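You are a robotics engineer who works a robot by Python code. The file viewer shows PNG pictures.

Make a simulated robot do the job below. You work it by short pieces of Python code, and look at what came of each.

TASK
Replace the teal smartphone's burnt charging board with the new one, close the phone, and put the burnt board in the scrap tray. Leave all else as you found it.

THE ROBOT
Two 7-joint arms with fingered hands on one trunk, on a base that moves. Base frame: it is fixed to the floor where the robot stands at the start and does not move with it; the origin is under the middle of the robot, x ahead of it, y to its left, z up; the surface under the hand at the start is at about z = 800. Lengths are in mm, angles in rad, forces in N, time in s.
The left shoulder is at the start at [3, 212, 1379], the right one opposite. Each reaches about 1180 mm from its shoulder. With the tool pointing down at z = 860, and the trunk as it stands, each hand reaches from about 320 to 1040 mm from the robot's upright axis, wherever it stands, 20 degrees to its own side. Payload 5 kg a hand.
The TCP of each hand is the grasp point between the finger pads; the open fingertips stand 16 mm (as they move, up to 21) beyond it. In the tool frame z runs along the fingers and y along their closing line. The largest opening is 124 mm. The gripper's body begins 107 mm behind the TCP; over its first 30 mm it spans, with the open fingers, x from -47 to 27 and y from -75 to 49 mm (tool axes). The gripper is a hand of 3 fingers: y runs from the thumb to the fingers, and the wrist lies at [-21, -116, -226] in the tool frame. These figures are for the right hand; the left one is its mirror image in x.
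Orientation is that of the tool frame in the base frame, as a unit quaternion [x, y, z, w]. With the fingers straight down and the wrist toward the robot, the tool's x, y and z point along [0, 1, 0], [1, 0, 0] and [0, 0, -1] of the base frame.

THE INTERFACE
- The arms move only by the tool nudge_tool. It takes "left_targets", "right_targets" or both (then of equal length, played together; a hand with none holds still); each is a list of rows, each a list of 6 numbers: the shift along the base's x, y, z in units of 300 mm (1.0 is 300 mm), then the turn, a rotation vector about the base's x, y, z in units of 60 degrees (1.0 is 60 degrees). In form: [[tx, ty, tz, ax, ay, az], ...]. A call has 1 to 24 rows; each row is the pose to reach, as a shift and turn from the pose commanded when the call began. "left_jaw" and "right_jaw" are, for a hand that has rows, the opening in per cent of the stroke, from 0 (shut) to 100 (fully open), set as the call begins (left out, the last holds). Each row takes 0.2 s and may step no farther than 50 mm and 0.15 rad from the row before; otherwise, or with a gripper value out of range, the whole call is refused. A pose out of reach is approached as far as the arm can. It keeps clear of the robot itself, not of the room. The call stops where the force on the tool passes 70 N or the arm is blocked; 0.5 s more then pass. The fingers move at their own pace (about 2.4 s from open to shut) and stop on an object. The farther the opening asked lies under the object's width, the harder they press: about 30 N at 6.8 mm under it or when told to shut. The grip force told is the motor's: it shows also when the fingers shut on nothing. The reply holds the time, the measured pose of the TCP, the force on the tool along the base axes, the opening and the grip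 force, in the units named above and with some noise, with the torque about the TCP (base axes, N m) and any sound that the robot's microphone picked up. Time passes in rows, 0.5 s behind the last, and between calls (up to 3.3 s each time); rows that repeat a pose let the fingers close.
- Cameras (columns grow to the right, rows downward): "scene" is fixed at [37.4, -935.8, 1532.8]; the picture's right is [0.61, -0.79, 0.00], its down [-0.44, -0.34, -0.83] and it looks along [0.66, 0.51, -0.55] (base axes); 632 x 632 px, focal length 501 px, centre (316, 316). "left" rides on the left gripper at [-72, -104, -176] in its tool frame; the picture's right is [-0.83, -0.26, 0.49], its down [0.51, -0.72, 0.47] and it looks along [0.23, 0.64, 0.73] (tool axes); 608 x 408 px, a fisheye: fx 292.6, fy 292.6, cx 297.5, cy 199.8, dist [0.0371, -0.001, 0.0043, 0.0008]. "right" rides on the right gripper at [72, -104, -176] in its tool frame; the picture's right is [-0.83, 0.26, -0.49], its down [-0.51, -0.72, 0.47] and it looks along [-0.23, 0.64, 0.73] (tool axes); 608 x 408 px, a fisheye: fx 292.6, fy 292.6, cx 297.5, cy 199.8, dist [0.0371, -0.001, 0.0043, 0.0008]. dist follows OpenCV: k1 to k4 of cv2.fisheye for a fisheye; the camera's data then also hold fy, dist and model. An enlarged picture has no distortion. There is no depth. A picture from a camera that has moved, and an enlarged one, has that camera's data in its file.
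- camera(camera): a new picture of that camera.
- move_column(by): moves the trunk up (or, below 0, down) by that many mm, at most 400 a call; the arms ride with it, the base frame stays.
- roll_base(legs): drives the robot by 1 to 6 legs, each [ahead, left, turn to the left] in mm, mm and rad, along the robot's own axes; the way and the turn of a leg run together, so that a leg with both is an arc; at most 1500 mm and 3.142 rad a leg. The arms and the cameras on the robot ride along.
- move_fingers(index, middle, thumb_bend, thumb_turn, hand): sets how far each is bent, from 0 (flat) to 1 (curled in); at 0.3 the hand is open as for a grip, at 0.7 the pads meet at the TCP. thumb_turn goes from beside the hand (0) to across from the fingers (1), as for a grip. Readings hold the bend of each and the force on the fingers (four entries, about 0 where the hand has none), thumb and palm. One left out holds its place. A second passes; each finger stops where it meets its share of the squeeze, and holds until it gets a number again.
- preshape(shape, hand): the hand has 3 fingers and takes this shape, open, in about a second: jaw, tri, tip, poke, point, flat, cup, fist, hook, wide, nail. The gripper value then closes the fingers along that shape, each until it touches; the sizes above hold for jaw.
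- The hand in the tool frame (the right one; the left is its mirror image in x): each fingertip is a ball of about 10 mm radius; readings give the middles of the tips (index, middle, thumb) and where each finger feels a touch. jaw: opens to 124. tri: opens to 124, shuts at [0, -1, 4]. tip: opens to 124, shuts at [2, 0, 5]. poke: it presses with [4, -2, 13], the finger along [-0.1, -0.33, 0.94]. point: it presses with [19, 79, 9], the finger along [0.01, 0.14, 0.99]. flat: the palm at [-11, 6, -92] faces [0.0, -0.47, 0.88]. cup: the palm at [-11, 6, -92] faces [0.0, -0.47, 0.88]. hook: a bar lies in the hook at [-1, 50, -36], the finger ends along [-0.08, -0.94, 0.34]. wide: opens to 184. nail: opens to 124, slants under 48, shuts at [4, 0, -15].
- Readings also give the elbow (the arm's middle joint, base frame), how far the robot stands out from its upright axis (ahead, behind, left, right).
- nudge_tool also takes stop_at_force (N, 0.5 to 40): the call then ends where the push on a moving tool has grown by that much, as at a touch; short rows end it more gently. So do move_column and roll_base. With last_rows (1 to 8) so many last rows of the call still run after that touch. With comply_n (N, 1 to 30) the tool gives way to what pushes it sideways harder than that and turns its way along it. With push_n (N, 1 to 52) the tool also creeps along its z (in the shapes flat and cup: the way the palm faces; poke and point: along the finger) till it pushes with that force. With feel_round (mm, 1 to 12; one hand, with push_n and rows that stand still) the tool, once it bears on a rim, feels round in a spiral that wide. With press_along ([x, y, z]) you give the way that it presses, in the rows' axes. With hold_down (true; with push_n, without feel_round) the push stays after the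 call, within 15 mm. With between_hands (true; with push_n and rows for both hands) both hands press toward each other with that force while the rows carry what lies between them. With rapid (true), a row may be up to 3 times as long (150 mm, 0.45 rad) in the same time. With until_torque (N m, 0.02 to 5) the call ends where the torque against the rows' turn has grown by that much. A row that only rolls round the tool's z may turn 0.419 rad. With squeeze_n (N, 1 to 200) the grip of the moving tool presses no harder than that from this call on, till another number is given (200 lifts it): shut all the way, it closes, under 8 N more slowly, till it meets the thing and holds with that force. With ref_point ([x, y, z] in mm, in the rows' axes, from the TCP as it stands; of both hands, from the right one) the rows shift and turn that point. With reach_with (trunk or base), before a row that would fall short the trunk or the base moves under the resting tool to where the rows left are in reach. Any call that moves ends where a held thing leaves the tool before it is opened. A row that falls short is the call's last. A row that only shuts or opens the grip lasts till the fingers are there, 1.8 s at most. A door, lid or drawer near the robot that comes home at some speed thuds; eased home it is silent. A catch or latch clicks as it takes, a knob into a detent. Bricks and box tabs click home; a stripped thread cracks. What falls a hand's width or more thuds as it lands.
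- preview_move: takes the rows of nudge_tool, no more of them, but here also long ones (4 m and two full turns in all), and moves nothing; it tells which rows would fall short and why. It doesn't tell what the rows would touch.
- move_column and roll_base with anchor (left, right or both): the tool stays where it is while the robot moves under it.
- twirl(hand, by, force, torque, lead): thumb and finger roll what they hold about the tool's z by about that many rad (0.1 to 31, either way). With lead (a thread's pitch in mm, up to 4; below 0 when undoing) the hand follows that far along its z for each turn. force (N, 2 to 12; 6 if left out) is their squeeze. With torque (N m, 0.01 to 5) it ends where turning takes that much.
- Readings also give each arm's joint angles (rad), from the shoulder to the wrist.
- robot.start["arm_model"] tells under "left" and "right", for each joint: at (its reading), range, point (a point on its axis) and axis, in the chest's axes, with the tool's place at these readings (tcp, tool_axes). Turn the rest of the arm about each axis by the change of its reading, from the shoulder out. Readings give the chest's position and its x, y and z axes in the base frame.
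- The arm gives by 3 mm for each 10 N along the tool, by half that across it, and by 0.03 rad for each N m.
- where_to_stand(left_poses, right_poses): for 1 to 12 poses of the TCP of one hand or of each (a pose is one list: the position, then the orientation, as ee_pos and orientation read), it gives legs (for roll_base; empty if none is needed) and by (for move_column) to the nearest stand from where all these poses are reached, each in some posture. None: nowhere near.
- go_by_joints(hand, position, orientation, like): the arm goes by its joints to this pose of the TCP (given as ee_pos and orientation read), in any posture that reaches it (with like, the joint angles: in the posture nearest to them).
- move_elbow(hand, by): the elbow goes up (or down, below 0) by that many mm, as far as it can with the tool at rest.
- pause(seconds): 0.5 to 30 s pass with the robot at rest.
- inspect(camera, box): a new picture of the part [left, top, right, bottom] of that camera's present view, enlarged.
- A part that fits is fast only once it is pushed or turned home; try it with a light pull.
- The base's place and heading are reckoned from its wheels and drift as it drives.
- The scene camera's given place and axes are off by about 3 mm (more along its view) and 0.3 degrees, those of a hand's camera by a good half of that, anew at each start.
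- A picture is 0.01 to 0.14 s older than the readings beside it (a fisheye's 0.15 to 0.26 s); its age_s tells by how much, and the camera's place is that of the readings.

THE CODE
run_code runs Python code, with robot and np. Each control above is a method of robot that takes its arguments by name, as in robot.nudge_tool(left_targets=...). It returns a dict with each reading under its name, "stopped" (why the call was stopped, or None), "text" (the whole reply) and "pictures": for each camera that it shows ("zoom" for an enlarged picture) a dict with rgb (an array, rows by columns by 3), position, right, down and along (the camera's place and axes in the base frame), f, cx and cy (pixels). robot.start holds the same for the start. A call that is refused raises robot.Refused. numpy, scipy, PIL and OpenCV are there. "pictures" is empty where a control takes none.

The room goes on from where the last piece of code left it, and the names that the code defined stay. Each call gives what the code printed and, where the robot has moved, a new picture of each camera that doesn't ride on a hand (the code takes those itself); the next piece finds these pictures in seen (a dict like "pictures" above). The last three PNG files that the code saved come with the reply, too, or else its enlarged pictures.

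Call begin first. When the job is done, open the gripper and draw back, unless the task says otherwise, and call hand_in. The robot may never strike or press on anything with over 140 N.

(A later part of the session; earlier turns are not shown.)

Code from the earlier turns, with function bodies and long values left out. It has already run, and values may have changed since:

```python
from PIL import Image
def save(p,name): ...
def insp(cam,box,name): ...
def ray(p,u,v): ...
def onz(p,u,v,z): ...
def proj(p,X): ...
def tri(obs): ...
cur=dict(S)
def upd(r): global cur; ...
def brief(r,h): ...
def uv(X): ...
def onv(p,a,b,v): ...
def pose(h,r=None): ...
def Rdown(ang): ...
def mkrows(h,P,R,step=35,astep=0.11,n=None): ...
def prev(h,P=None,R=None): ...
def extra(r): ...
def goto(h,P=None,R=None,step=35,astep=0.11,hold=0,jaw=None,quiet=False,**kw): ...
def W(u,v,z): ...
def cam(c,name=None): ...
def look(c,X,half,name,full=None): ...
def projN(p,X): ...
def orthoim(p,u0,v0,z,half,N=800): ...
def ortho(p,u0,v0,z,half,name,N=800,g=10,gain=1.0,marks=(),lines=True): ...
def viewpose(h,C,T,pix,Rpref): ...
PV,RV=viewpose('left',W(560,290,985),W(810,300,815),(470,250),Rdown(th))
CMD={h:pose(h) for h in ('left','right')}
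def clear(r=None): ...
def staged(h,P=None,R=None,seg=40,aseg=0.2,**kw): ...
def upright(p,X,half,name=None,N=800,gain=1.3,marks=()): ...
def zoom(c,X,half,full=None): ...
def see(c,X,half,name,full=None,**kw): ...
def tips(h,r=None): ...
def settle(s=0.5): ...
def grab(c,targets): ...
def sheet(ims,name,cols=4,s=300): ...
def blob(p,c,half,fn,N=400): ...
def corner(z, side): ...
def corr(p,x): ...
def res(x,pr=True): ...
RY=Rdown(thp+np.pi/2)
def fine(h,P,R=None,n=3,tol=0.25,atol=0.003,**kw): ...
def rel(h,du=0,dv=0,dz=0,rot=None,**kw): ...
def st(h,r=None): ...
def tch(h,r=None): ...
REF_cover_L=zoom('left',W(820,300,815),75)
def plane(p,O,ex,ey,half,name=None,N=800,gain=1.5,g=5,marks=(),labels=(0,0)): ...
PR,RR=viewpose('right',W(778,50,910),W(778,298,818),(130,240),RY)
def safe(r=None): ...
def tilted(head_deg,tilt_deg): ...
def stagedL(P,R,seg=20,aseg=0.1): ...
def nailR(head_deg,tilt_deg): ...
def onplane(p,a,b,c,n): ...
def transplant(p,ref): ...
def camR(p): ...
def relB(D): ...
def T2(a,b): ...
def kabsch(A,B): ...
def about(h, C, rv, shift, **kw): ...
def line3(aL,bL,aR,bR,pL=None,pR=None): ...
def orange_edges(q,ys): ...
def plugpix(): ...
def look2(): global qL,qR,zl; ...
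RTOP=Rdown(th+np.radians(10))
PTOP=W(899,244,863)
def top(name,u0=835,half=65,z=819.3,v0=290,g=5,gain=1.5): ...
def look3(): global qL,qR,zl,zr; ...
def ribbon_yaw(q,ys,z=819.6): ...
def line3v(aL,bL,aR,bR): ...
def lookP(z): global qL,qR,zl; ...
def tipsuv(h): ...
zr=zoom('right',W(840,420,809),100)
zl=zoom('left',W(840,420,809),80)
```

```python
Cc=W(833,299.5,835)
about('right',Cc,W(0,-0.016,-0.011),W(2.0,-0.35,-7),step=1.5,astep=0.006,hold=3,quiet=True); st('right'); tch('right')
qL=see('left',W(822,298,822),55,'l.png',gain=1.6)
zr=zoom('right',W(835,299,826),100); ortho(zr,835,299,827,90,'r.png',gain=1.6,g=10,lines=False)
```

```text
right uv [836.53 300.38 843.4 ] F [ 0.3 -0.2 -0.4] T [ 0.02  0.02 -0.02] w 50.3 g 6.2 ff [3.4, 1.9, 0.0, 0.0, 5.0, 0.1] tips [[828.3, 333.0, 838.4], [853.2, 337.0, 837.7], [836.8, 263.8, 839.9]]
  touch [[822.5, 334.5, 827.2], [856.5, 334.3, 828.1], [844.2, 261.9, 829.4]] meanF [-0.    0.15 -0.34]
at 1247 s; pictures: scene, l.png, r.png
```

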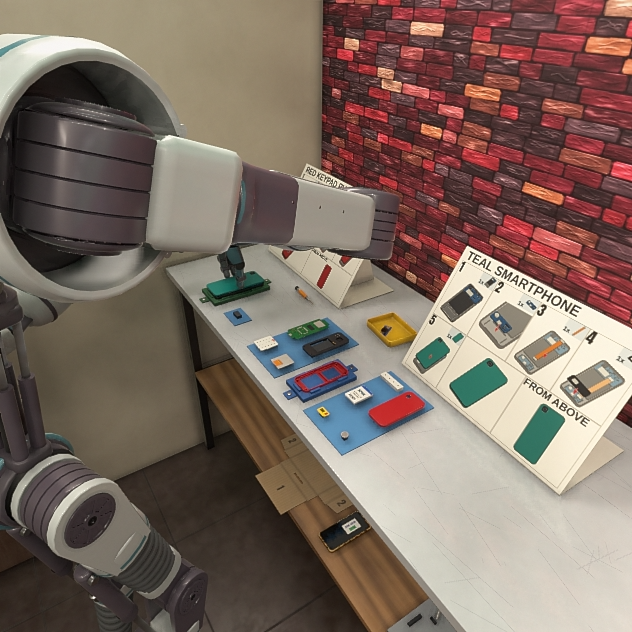

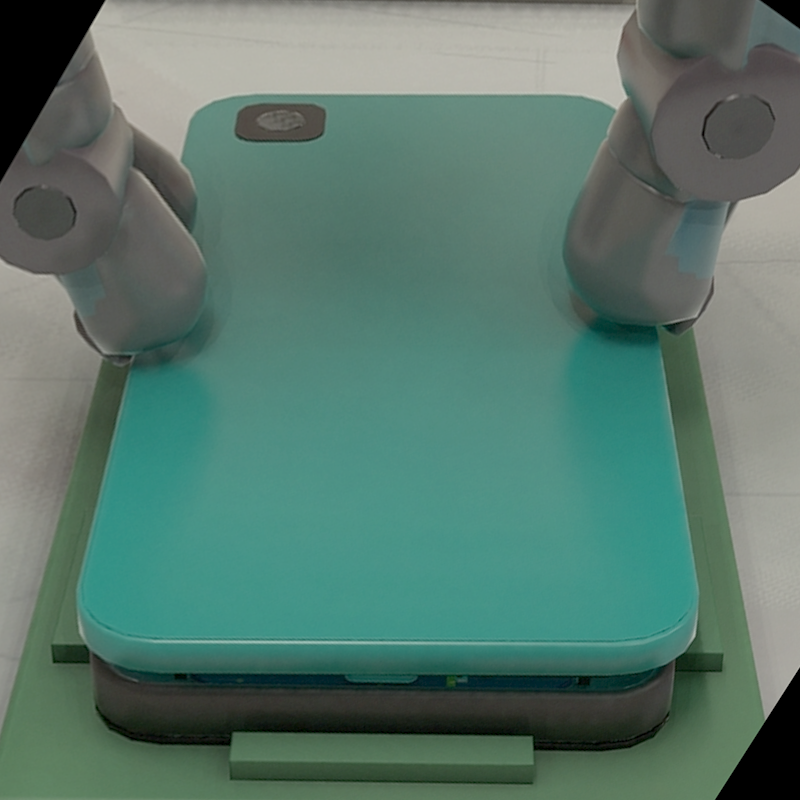

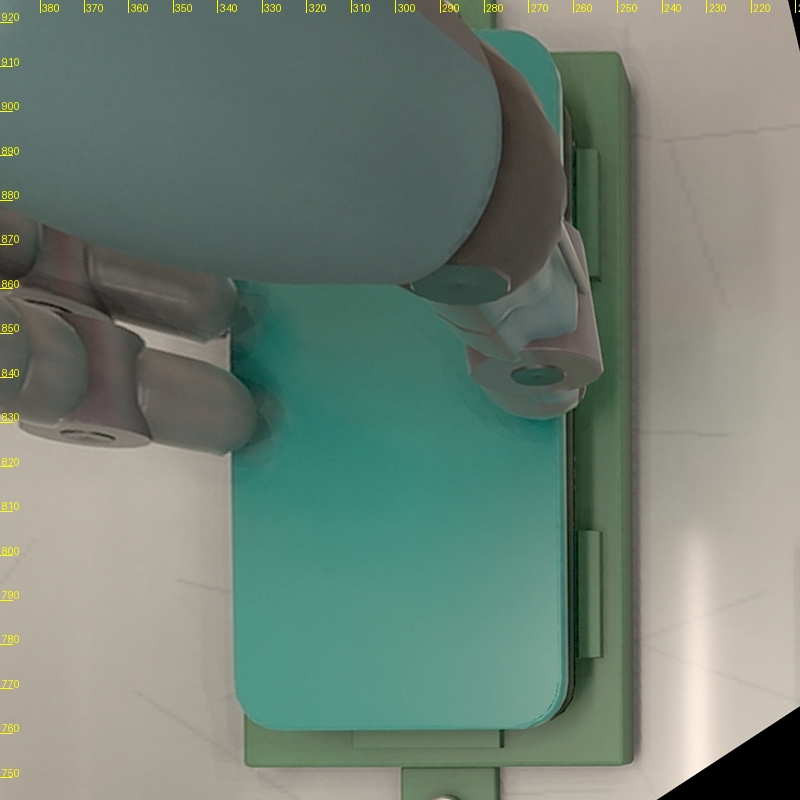

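```python
rel('right',0,0.3,-2.5,step=1,hold=2,quiet=True); st('right'); tch('right')
for i in range(3):
    r=rel('right',0,0,-0.8,step=1,hold=2,quiet=True); st('right'); tch('right')
    if uv(cur['right_mean force'])[2]>1.0 or 'heard' in r['text']: break
qL=see('left',W(822,298,822),55,'l.png',gain=1.6)
zr=zoom('right',W(835,299,826),100); ortho(zr,835,299,823,90,'r.png',gain=1.6,g=10,lines=False)
```

```text
right uv [835.61 301.11 841.1 ] F [-0.6  0.1 -0.3] T [-0.03  0.02  0.  ] w 50.3 g 5.7 ff [3.4, 1.8, 0.1, 0.0, 5.0, 0.0] tips [[827.4, 333.7, 836.1], [852.3, 337.7, 835.4], [835.9, 264.6, 837.6]]
  touch [[822.5, 334.8, 824.4], [855.8, 334.5, 825.9], [843.5, 261.8, 826.7]] meanF [-0.33  0.15  0.02]
right uv [835.22 302.13 839.9 ] F [ 0.2  0.2 -0.6] T [-0.04 -0.    0.03] w 50.3 g 6.7 ff [3.3, 1.8, 0.0, 0.0, 5.0, 0.0] tips [[827.1, 334.8, 834.9], [852.0, 338.7, 834.2], [835.4, 265.6, 836.4]]
  touch [[821.4, 336.4, 823.4], [855.4, 336.1, 823.8], [843.7, 262.6, 825.3]] meanF [0.14 0.29 0.21]
right uv [835.22 302.13 839.9 ] F [-0.4 -0.7  0.7] T [0.   0.   0.01] w 50.3 g 5.5 ff [3.4, 1.9, 0.0, 0.0, 5.0, 0.1] tips [[827.1, 334.8, 834.9], [852.0, 338.7, 834.2], [835.4, 265.6, 836.4]]
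  touch [[822.5, 335.6, 823.3], [855.4, 335.9, 824.6], [843.5, 263.5, 825.4]] meanF [-0.54 -0.05 -0.16]
right uv [836.45 303.13 837.6 ] F [0.9 0.4 0.1] T [-0.04  0.   -0.02] w 50.2 g 5.6 ff [3.4, 1.5, 0.0, 0.0, 5.3, 0.0] tips [[828.3, 335.8, 832.6], [853.2, 339.7, 831.9], [836.8, 267.3, 833.6]]
  touch [[823.3, 337.5, 820.8], [857.8, 337.7, 820.7], [844.3, 264.6, 822.6]] meanF [0.11 0.29 0.6 ]
at 1250 s; pictures: scene, l.png, r.png
```

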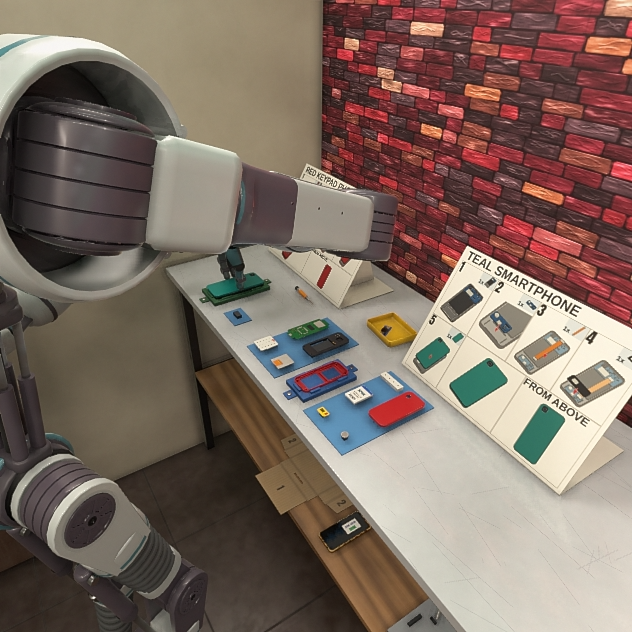

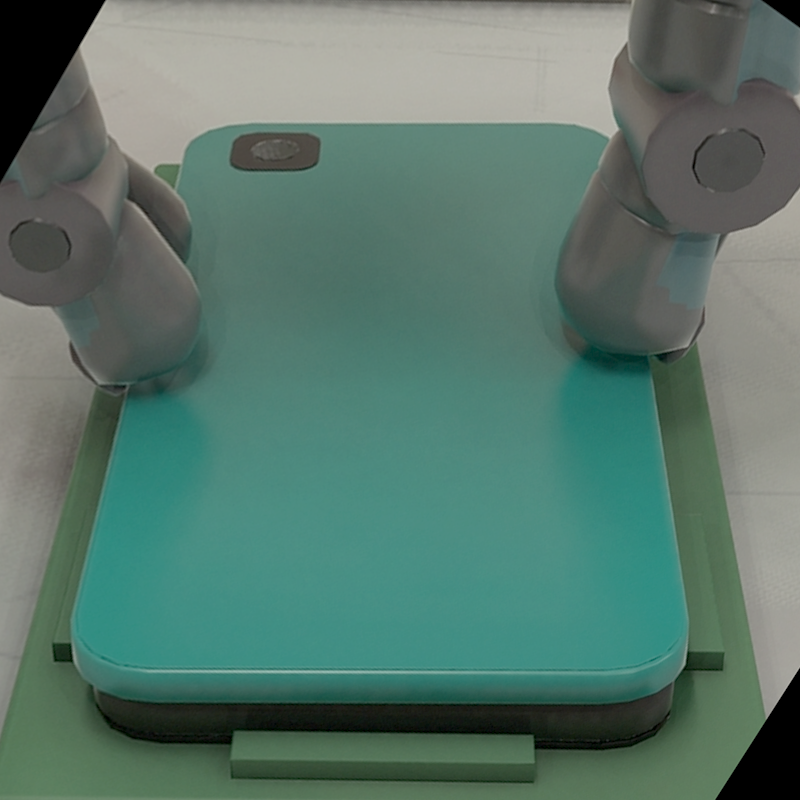

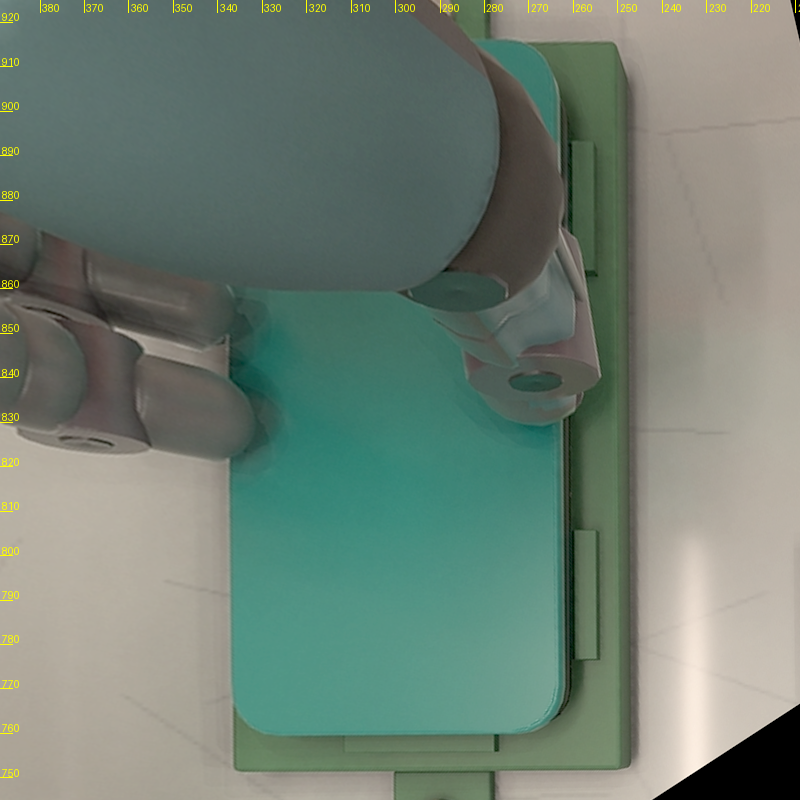

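```python
print(uv(CMD['right'][0]))
rel('right',0.3,-1.0,0,step=1,hold=3,quiet=True); st('right'); tch('right')
qL=see('left',W(822,298,822),55,'l.png',gain=1.6)
zr=zoom('right',W(835,299,826),100); ortho(zr,835,299,823,90,'r.png',gain=1.6,g=10,lines=False)
```

```text
[836.87 302.35 839.63]
right uv [837.29 301.74 838.2 ] F [-0.8 -0.4 -0.6] T [-0.01  0.06 -0.03] w 50.2 g 5.8 ff [3.4, 1.5, 0.0, 0.0, 5.1, 0.1] tips [[829.1, 334.4, 833.2], [854.1, 338.3, 832.5], [836.8, 266.2, 834.5]]
  touch [[824.1, 336.0, 822.0], [858.5, 336.9, 823.0], [845.2, 262.9, 823.5]] meanF [-0.61 -0.13  0.29]
at 1251 s; pictures: scene, l.png, r.png
```

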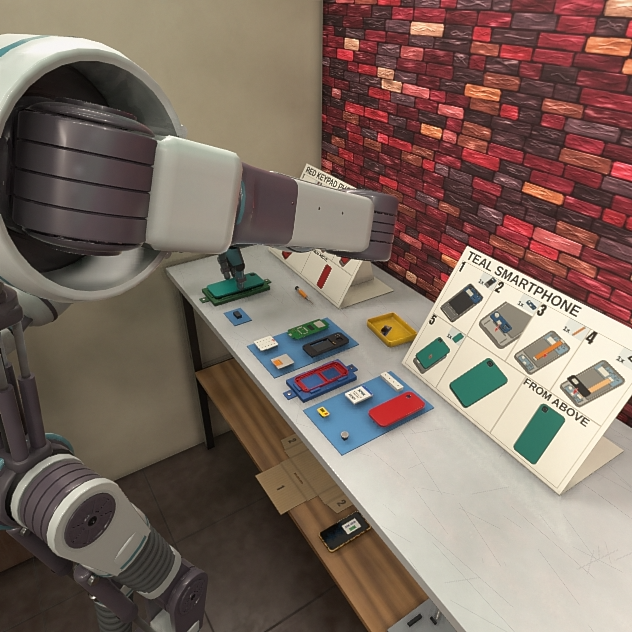

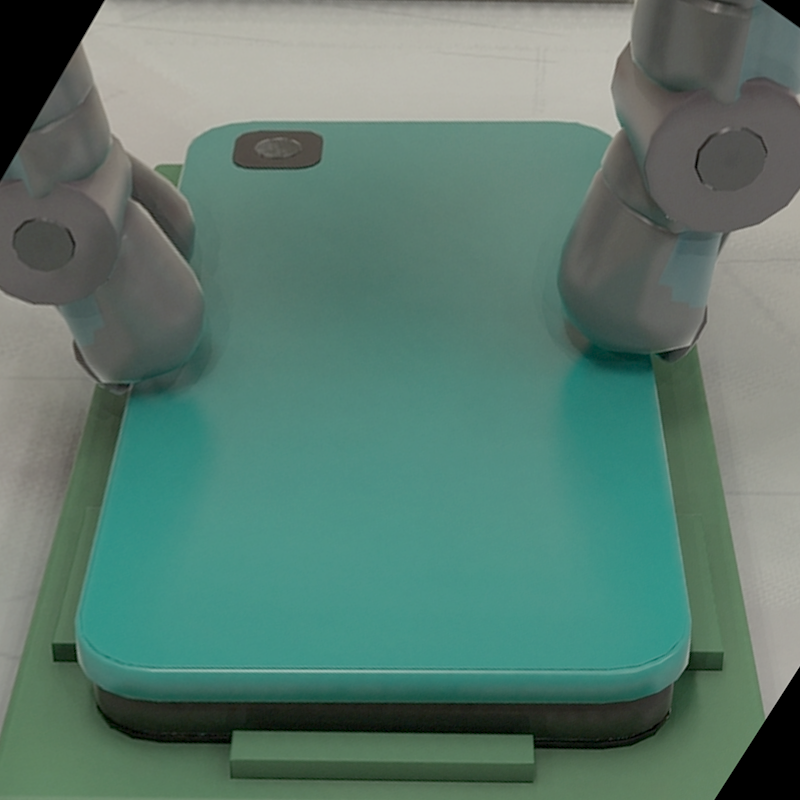

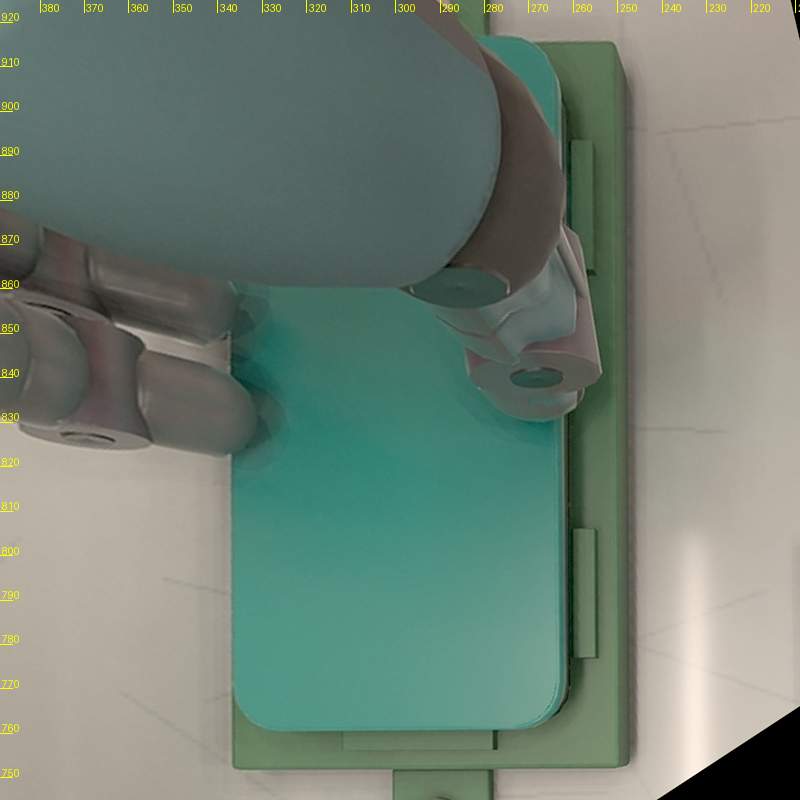

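```python
rel('right',0,-0.5,-0.5,step=1,hold=2,quiet=True); st('right'); tch('right')
for i in range(5):
    r=rel('right',0,0,-0.7,step=1,hold=2,quiet=True); st('right'); tch('right')
    if uv(cur['right_mean force'])[2]>1.5 or 'heard' in r['text'] or r['stopped']: break
qL=see('left',W(822,298,822),55,'l.png',gain=1.6)
zr=zoom('right',W(835,299,826),100); ortho(zr,835,299,822,90,'r.png',gain=1.6,g=10,lines=False)
```

```text
right uv [835.69 300.6  837.6 ] F [-0.2 -0.7 -0.9] T [ 0.    0.   -0.04] w 50.2 g 5.8 ff [3.4, 1.8, 0.1, 0.0, 5.1, 0.0] tips [[827.5, 333.2, 832.6], [852.5, 337.2, 831.9], [836.4, 264.3, 834.2]]
  touch [[821.6, 334.4, 821.2], [856.3, 335.1, 822.6], [843.3, 261.6, 823.2]] meanF [-0.01 -0.09 -0.33]
right uv [835.54 301.29 835.5 ] F [ 0.4  0.  -0.4] T [0.01 0.   0.02] w 50.2 g 6.3 ff [3.3, 1.7, 0.0, 0.0, 5.1, 0.0] tips [[827.4, 333.9, 830.5], [852.3, 337.9, 829.8], [836.2, 264.9, 832.1]]
  touch [[821.6, 335.5, 819.1], [856.9, 336.3, 820.6], [843.3, 262.3, 820.9]] meanF [-0.25  0.39 -0.23]
right uv [837.19 301.17 836.  ] F [-0.5 -0.1  0.4] T [-0.03  0.01 -0.01] w 50.3 g 6.5 ff [3.4, 1.9, 0.0, 0.1, 5.0, 0.1] tips [[829.0, 333.8, 831.0], [854.0, 337.7, 830.3], [837.2, 265.3, 832.4]]
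  touch [[823.0, 334.7, 819.9], [859.1, 336.2, 820.6], [844.6, 261.9, 822.0]] meanF [-0.71  0.23  0.  ]
right uv [837.41 301.15 836.2 ] F [1.4 0.3 0.5] T [ 0.04  0.   -0.01] w 50.3 g 6.0 ff [3.8, 1.6, 0.1, 0.0, 5.1, 0.0] tips [[829.3, 333.8, 831.2], [854.2, 337.7, 830.6], [837.9, 265.3, 832.0]]
  touch [[824.5, 335.5, 819.4], [858.9, 335.7, 819.8], [845.3, 262.0, 821.7]] meanF [ 0.16 -0.03  0.55]
right uv [837.32 301.11 836.2 ] F [0.8 0.1 1.2] T [0.01 0.01 0.  ] w 50.3 g 5.9 ff [3.8, 1.6, 0.0, 0.0, 5.2, 0.0] tips [[829.2, 333.8, 831.2], [854.1, 337.7, 830.6], [837.8, 265.3, 832.0]]
  touch [[824.3, 335.6, 820.8], [859.5, 335.5, 819.0], [845.1, 261.5, 821.5]] meanF [0.47 0.64 0.88]
right uv [837.32 301.11 836.1 ] F [-0.1  0.5  2.6] T [ 0.08  0.02 -0.01] w 50.3 g 5.9 ff [4.2, 1.8, 0.0, 0.1, 5.4, 0.0] tips [[829.2, 333.8, 831.1], [854.1, 337.7, 830.5], [837.8, 265.3, 831.9]]
  touch [[824.4, 335.3, 819.9], [858.5, 335.9, 821.0], [844.6, 261.8, 821.8]] meanF [ 0.17 -0.3   2.68]
at 1255 s; pictures: scene, l.png, r.png
```

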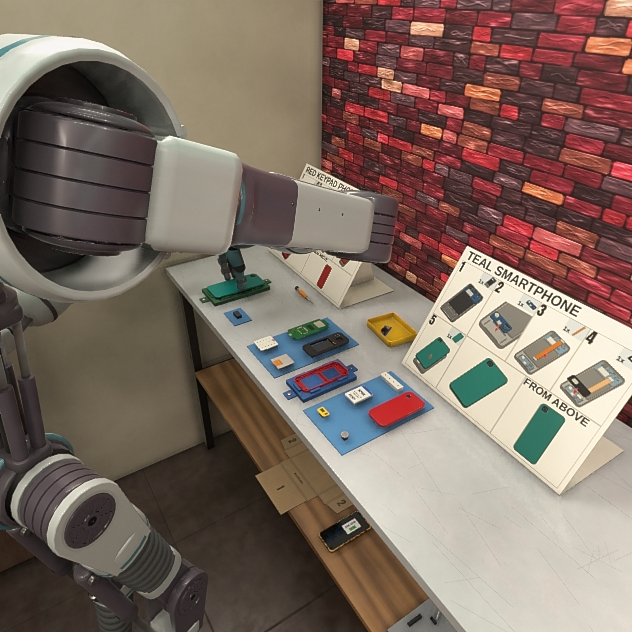

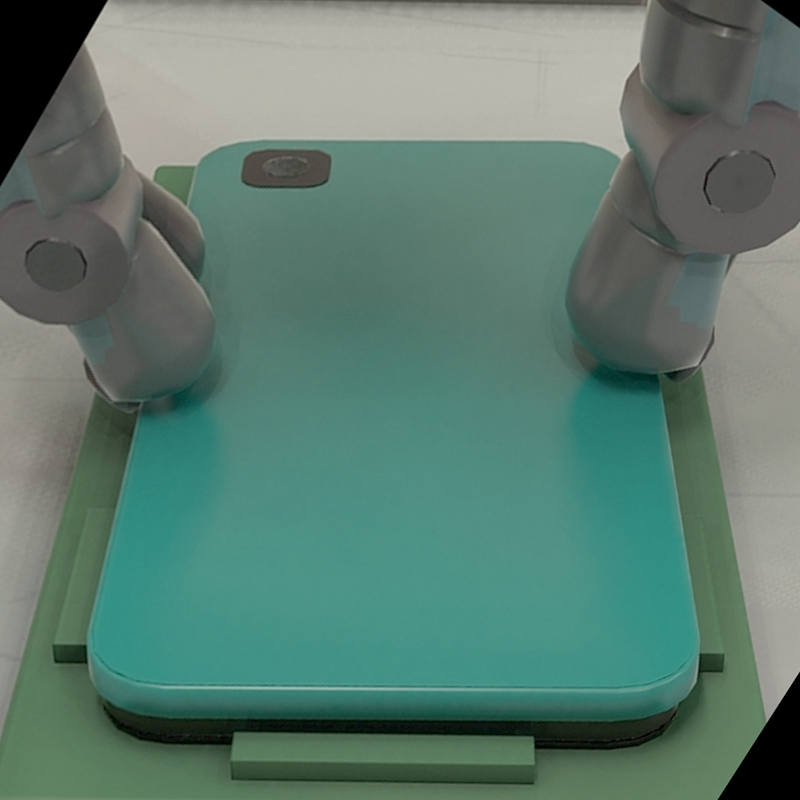

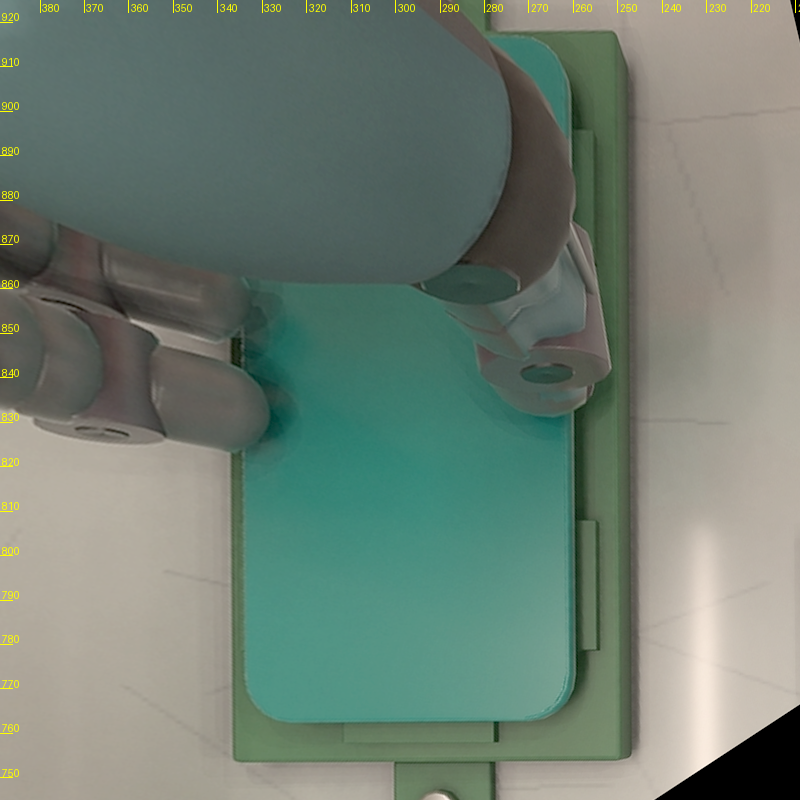

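```python
for F in (5,8):
    r=rel('right',0,0,0,hold=8,push_n=F,quiet=True); st('right'); tch('right')
    if 'heard' in r['text'] or r['stopped']: break
qL=see('left',W(822,298,822),55,'l.png',gain=1.6)
```

```text
right uv [837.21 301.39 835.8 ] F [-0.  -0.2  4.4] T [ 0.13  0.   -0.04] w 50.3 g 6.1 ff [5.4, 2.0, 0.0, 0.0, 5.6, 0.0] tips [[829.0, 334.0, 830.9], [853.9, 338.0, 830.3], [837.8, 265.6, 831.5]]
  touch [[825.7, 333.9, 820.2], [857.9, 335.6, 820.2], [845.0, 261.9, 821.1]] meanF [ 0.37 -0.02  4.35]
right uv [835.87 300.99 835.5 ] F [-0.3 -0.7  7.9] T [ 0.09  0.02 -0.02] w 50.1 g 6.4 ff [6.4, 2.0, 0.0, 0.0, 6.1, 0.0] tips [[827.2, 333.4, 830.2], [852.7, 337.6, 830.0], [836.6, 263.6, 831.3]]
  touch [[824.8, 333.2, 820.5], [856.1, 333.9, 819.6], [842.2, 262.2, 820.8]] meanF [ 0.17 -0.58  7.64]
at 1259 s; pictures: scene, l.png
```

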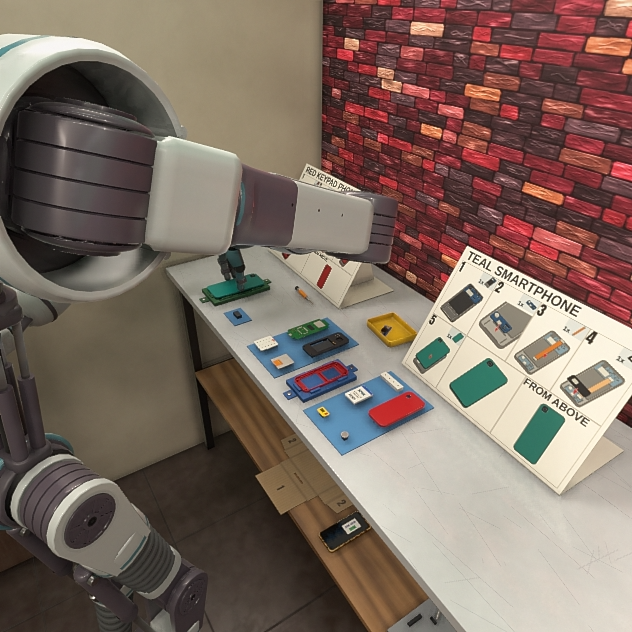

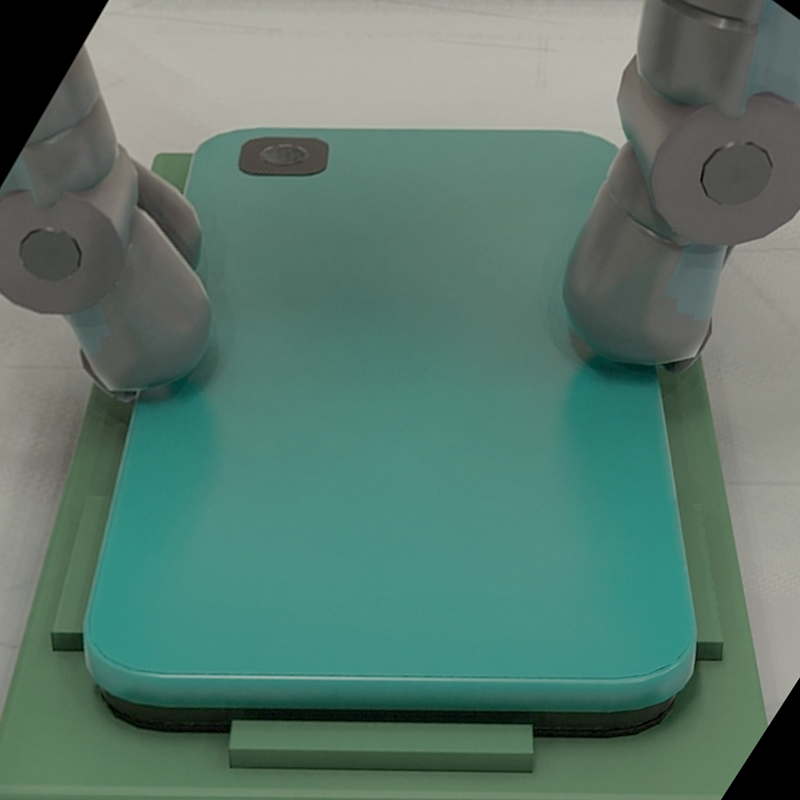

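```python
for F in (11,14):
    r=rel('right',0,0,0,hold=8,push_n=F,quiet=True); st('right'); tch('right')
    if 'heard' in r['text'] or r['stopped']: break
print(r['text'])
qL=see('left',W(822,298,822),55,'l.png',gain=1.6)
```

```text
>> heard: snap
right uv [835.89 301.21 835.4 ] F [-0.6 -2.  11.3] T [ 0.09  0.01 -0.04] w 50.8 g 5.7 ff [8.5, 2.5, 0.0, 0.1, 7.0, 0.0] tips [[827.2, 333.6, 830.2], [852.7, 337.8, 830.0], [836.6, 263.8, 831.1]]
  touch [[825.2, 335.1, 822.0], [854.8, 334.4, 820.0], [842.5, 261.5, 821.1]] meanF [ 0.1  -0.13 10.57]
time: 1261.2
left_ee_pos: [828.0, 121.0, 921.8]
left_orientation: [0.722, 0.601, 0.249, 0.235]
left_wrist_force: [-0.1, 0.7, -0.1]
left_mean force: [0.19, -0.04, 0.03]
left_ft_torque: [0.0, 0.0, 0.0]
left_gripper_width: 0.0
left_grasp_force: 0.0
left_shape: fist
left_bend: [1.0, 1.0, 0.85, 0.83]
left_finger forces: [0.0, 0.0, 0.0, 0.0, 0.0, 0.0]
left_fingertips: [[-8.7, -6.6, -68.8], [14.7, -9.6, -68.6], [-28.1, 19.7, -22.4]]
left_joint angles: [0.005, 0.267, 0.22, 1.943, 0.935, -0.658, -0.7]
left_elbow: [185.4, 58.9, 920.4]
right_ee_pos: [888.4, -13.7, 835.4]
right_orientation: [0.185, 0.983, -0.002, 0.0]
right_wrist_force: [-1.3, -1.7, 11.3]
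right_mean force: [0.05, -0.16, 10.57]
right_ft_torque: [0.09, -0.02, -0.04]
right_gripper_width: 50.8
right_grasp_force: 5.7
right_shape: jaw
right_bend: [0.56, 0.53, 0.54, 1.0]
right_finger forces: [8.5, 2.5, 0.0, 0.1, 7.0, 0.0]
right_fingertips: [[9.0, 32.3, 5.1], [-16.4, 36.8, 5.3], [-1.1, -37.4, 4.4]]
right_touch: [[11.1, 33.8, 13.3], [-18.5, 33.5, 15.3], [-7.0, -39.6, 14.5]]
right_joint angles: [1.271, 0.265, -1.653, 1.344, 1.133, -0.667, 0.131]
right_elbow: [714.9, -522.7, 1186.4]
right joints allow a turn about the tool's z of: [2.094, -1.571]
trunk travel left (down, up): [-565.0, -1.0]
robot x, y, heading: [244.6, -284.4, 0.141]
stands out: [739.0, 260.0, 494.0, 385.0]
chest position: [226.4, -286.9, 1382.4]
chest axes: [[0.9841, 0.1387, -0.1108], [-0.1395, 0.9902, 0.0002], [0.1097, 0.0152, 0.9938]]
heard: snap
stops so far: 2
at 1261 s; pictures: scene, l.png
```

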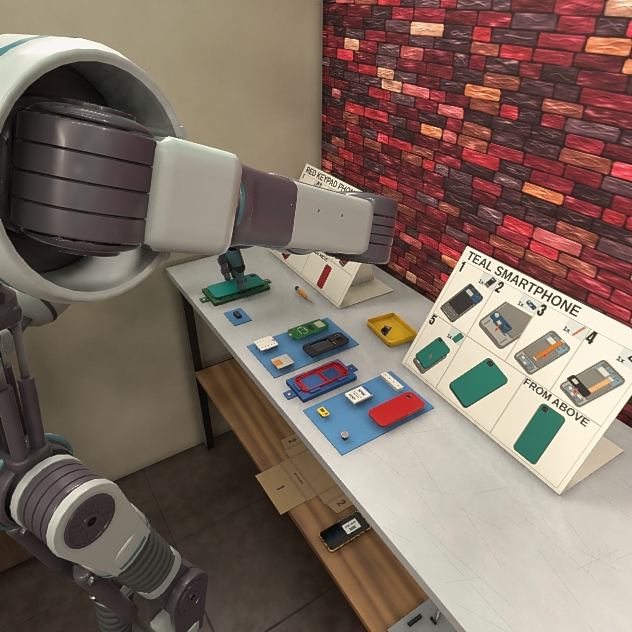

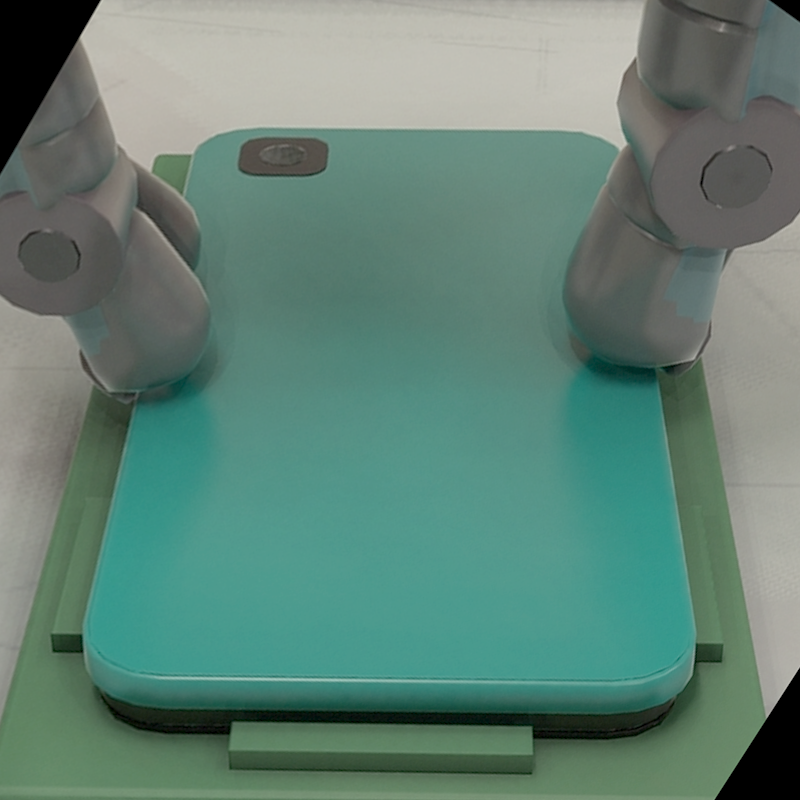

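```python
r=rel('right',0,0,2.6,step=1,hold=2,quiet=True); st('right'); tch('right')
r=rel('right',0,0,0,hold=6,jaw=62,quiet=True); st('right'); tch('right')
r=rel('right',0,0,25,step=3,hold=2,quiet=True); st('right'); tch('right')
CMD['right']=pose('right')
qL=see('left',W(822,298,822),55,'l.png',gain=1.6)
zr=zoom('right',W(835,299,822),100); ortho(zr,835,299,821,90,'r.png',gain=1.6,g=10,lines=False)
```

```text
right uv [835.77 300.95 835.7 ] F [-0.5  1.8  4.1] T [ 0.2   0.03 -0.03] w 50.5 g 5.1 ff [7.0, 2.9, 0.0, 0.0, 5.7, 0.0] tips [[827.1, 333.3, 830.5], [852.6, 337.6, 830.3], [836.5, 264.7, 831.6]]
  touch [[825.0, 334.5, 820.9], [855.1, 334.8, 820.4], [843.3, 260.9, 820.4]] meanF [0.5  0.95 4.89]
right uv [838.95 303.86 844.9 ] F [0.4 0.  0. ] T [ 0.04 -0.01 -0.01] w 76.8 g 0.1 ff [0.0, 0.1, 0.0, 0.0, 0.0, 0.1] tips [[830.3, 351.5, 840.1], [855.4, 351.7, 838.7], [838.7, 254.3, 841.5]]
  no touch meanF [ 0.1  -0.14 -0.19]
right uv [837.12 301.36 856.6 ] F [ 0.1 -1.1 -0.6] T [ 0.   -0.03 -0.01] w 76.8 g 0.1 ff [0.0, 0.0, 0.0, 0.0, 0.1, 0.0] tips [[828.5, 349.0, 851.8], [853.6, 349.2, 850.4], [836.9, 251.8, 853.2]]
  no touch meanF [-0.05  0.17  0.01]
at 1269 s; pictures: scene, l.png, r.png
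```

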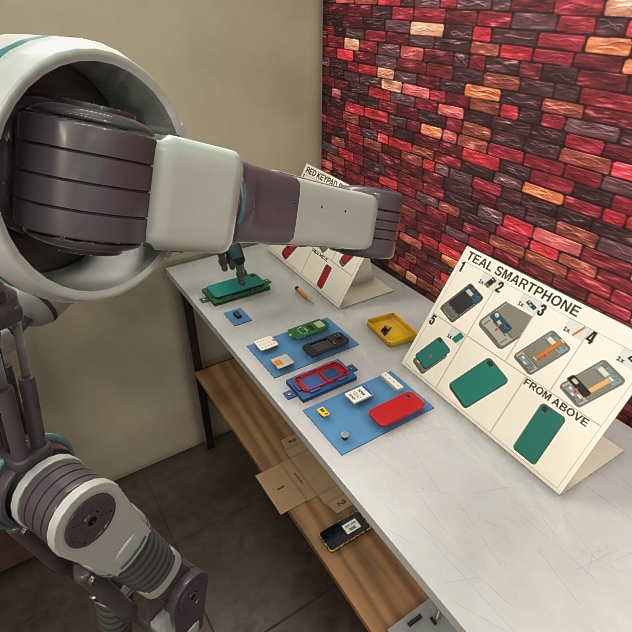

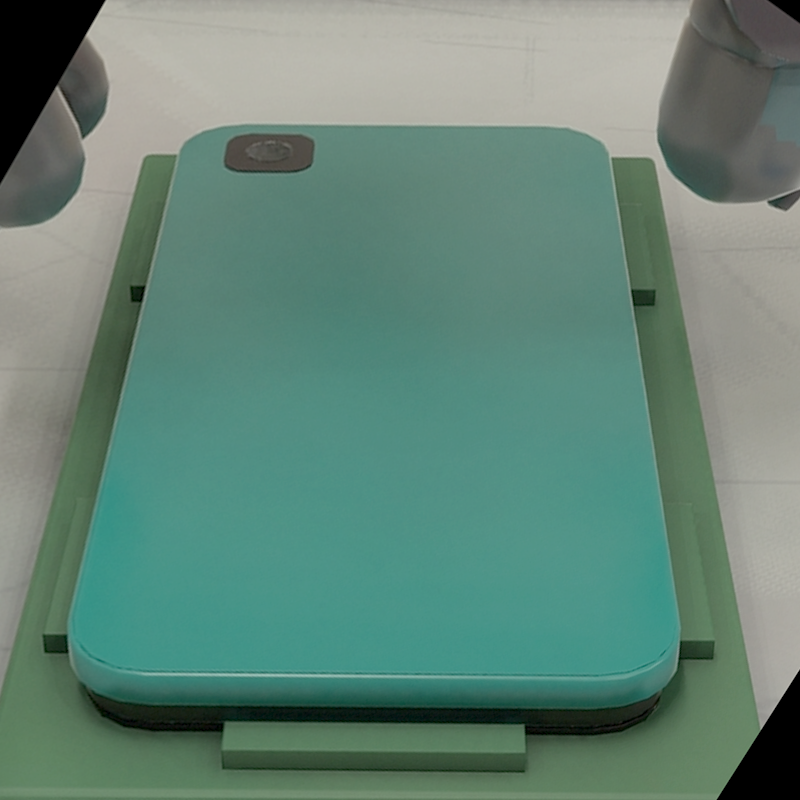

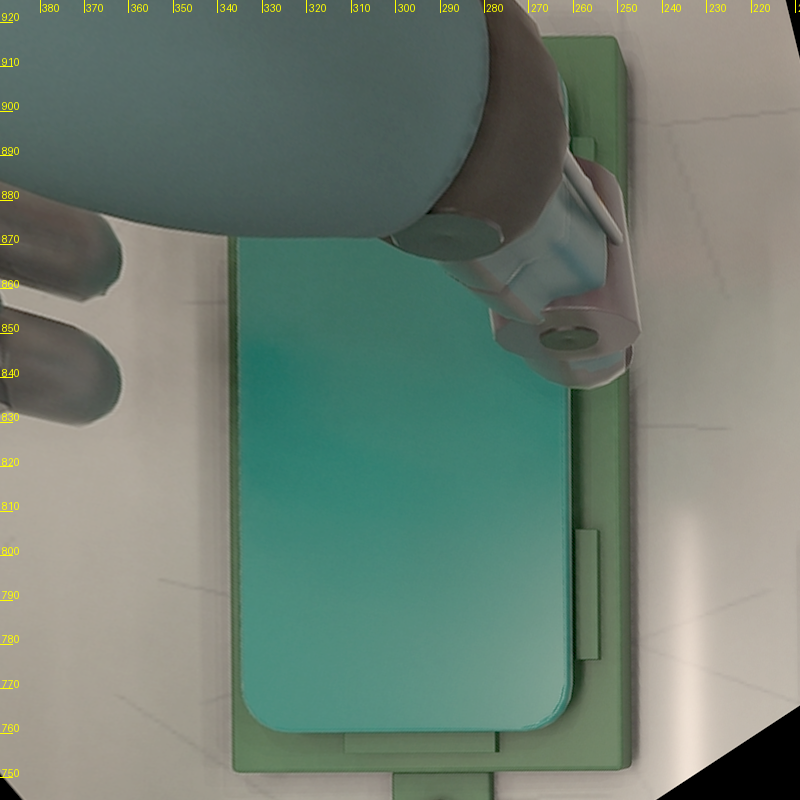

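```python
print(uv(PR),RR.as_quat(),uv(PTOP),RTOP.as_quat(), RY.as_quat())
r=rel('right',0,0,50,step=10,hold=1,quiet=True); st('right')
a=upright(REF_cover_L,W(762,298,816),45,None,gain=1.8)['rgb']
b=see('left',W(762,298,816),45,None,gain=1.8)['rgb']
Image.fromarray(np.vstack([a[200:600],b[200:600]])).save('cmp.png')
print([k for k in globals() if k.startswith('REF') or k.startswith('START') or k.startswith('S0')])
```

```text
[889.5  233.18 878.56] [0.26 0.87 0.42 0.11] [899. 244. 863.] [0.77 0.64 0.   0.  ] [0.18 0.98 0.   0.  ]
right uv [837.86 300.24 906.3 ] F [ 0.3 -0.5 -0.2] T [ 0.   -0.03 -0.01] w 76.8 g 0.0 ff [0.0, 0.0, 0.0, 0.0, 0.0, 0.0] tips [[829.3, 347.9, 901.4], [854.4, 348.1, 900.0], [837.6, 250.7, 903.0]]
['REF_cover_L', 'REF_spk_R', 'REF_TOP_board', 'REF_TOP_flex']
at 1270 s; pictures: scene, cmp.png
```

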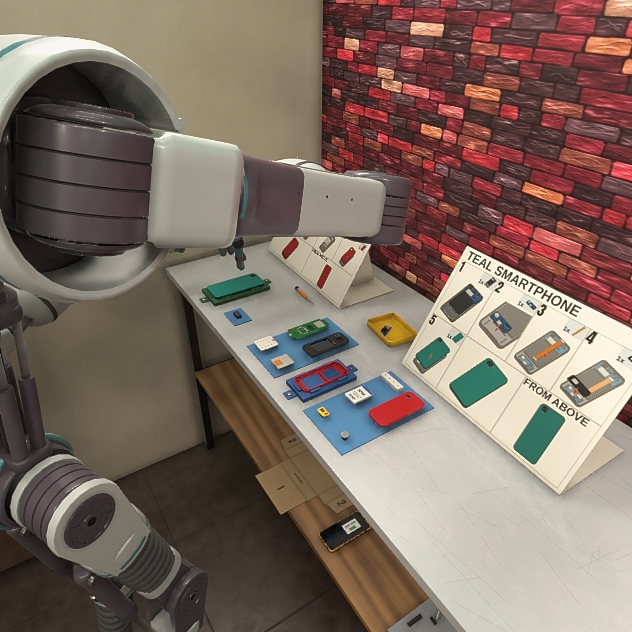

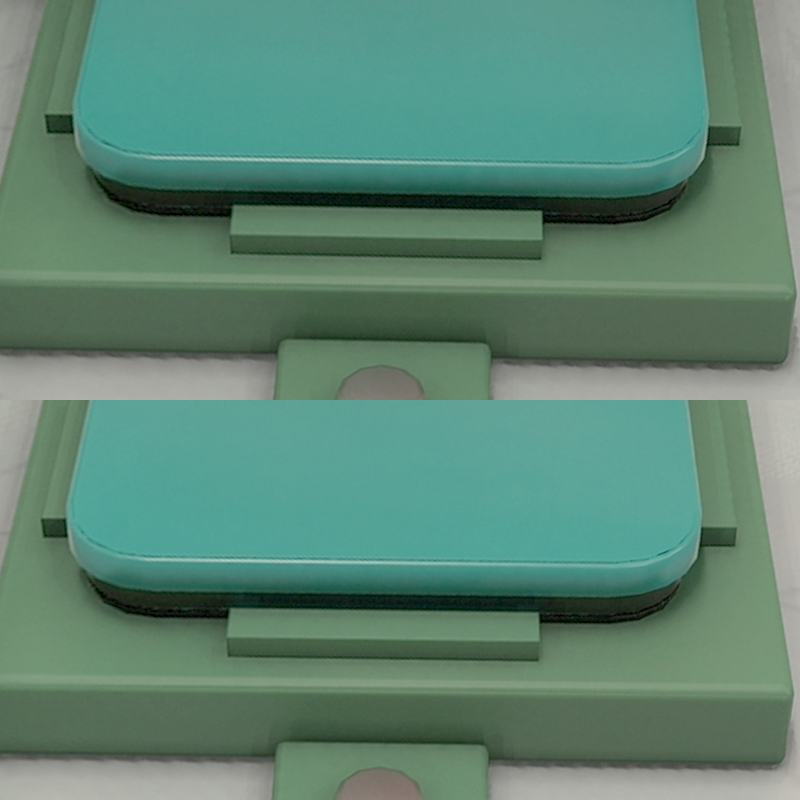

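```python
r=rel('right',0,0,0,hold=8,jaw=25,quiet=True)
Pt=PR+W(-20,-10,15)
print([uv(Pt+RR.apply(t)).round() for t in cur['right_fingertips']], uv(Pt+RR.apply([72,-104,-176])), uv(Pt+RR.apply([-21,-116,-226])))
print(staged('right',Pt+W(0,0,25),RR)); print(staged('right',Pt,RR)); settle(0.6); st('right')
see('right',W(835,280,816),90,'r.png',gain=1.7)
cam('right','rf.png')
```

```text
[array([866., 244., 911.]), array([889., 240., 910.]), array([866., 211., 871.])] [758.  40. 925.] [839.87 -24.65 945.29]
t=1279.2 right pos=[891.7 -99.6 919.5] q=[0.257, 0.866, 0.414, 0.113] F=[-0.2, 0.3, -0.1] T=[0.02, 0.0, 0.01] w=31.0 g=0.1 stop=None uv [869.34 222.02 919.5 ] elb [ 727. -453. 1012.]
True
t=1280.1 right pos=[891.9 -99.1 895.8] q=[0.256, 0.865, 0.416, 0.114] F=[0.4, 1.3, -0.9] T=[0.02, -0.02, -0.02] w=31.0 g=0.0 stop=None uv [869.35 222.56 895.8 ] elb [ 722. -449. 1008.]
True
right uv [869.33 222.34 895.6 ] F [ 0.3 -0.8 -0.5] T [ 0.02  0.01 -0.02] w 31.0 g 0.0 ff [0.1, 0.1, 0.1, 0.1, 0.0, 0.0] tips [[865.4, 243.2, 912.5], [888.8, 238.1, 912.2], [866.4, 209.9, 872.9]]
at 1281 s; pictures: scene, r.png, rf.png
```

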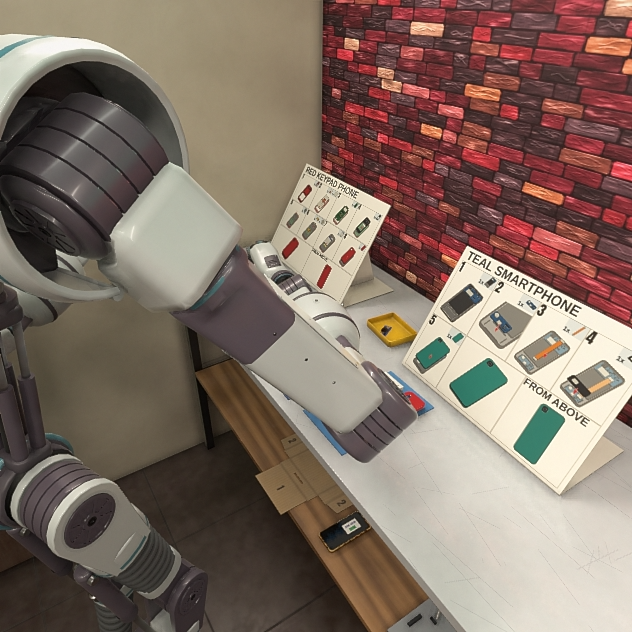

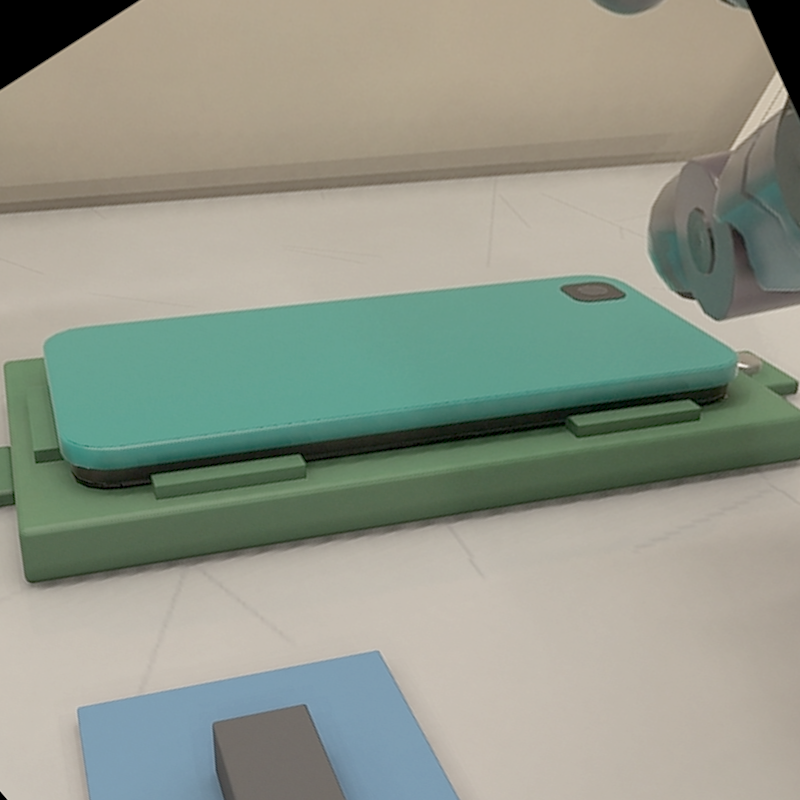

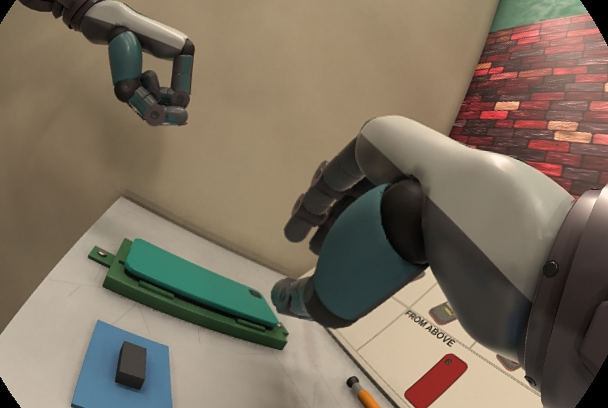

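```python
print(staged('right',CMD['right'][0]+W(0,0,90),RR))
print(staged('right',W(700,100,1050),RR)); st('right'); print(uv(cur['right_elbow']))
print(stagedL(PV+W(-60,-40,70),RV)); st('left'); print(clear(), uv(cur['left_elbow']))
```

```text
t=1283.4 right pos=[ 890.6 -100.1  985.9] q=[0.258, 0.866, 0.414, 0.113] F=[0.0, -0.6, -0.3] T=[-0.01, -0.01, 0.0] w=31.0 g=0.0 stop=None uv [868.49 221.17 985.9 ] elb [ 746. -460. 1026.]
True
t=1290.3 right pos=[ 688.5 -154.5 1051.1] q=[0.256, 0.866, 0.415, 0.113] F=[0.4, -0.9, 0.2] T=[0.01, 0.0, 0.0] w=31.0 g=0.1 stop=None uv [ 698.67   98.84 1051.1 ] elb [ 635. -579. 1002.]
True
right uv [ 698.67   98.84 1051.1 ] F [ 0.7 -0.7  0.2] T [0.01 0.   0.  ] w 31.0 g 0.1 ff [0.0, 0.0, 0.0, 0.1, 0.0, 0.1] tips [[694.7, 119.7, 1068.0], [718.9, 114.6, 1067.5], [695.7, 86.3, 1028.4]]
[ 635.13 -579.19 1001.6 ]
t=1295.9 left pos=[759.5 105.3 994.2] q=[0.722, 0.601, 0.249, 0.236] F=[0.4, -0.8, 0.7] T=[-0.03, 0.0, -0.01] w=0.0 g=0.1 stop=None uv [673.25 366.97 994.2 ] elb [111.  91. 922.]
True
left uv [673.25 366.97 994.2 ] F [ 0.7 -0.6  0.7] T [-0.03 -0.01 -0.01] w 0.0 g 0.1 ff [0.1, 0.0, 0.0, 0.0, 0.0, 0.0] tips [[627.6, 344.8, 1041.9], [620.7, 367.3, 1041.6], [680.2, 337.5, 1021.8]]
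(np.float64(279.03838576535884), np.float64(454.03838576535884)) [110.59  90.96 921.5 ]
at 1296 s; pictures: scene
```

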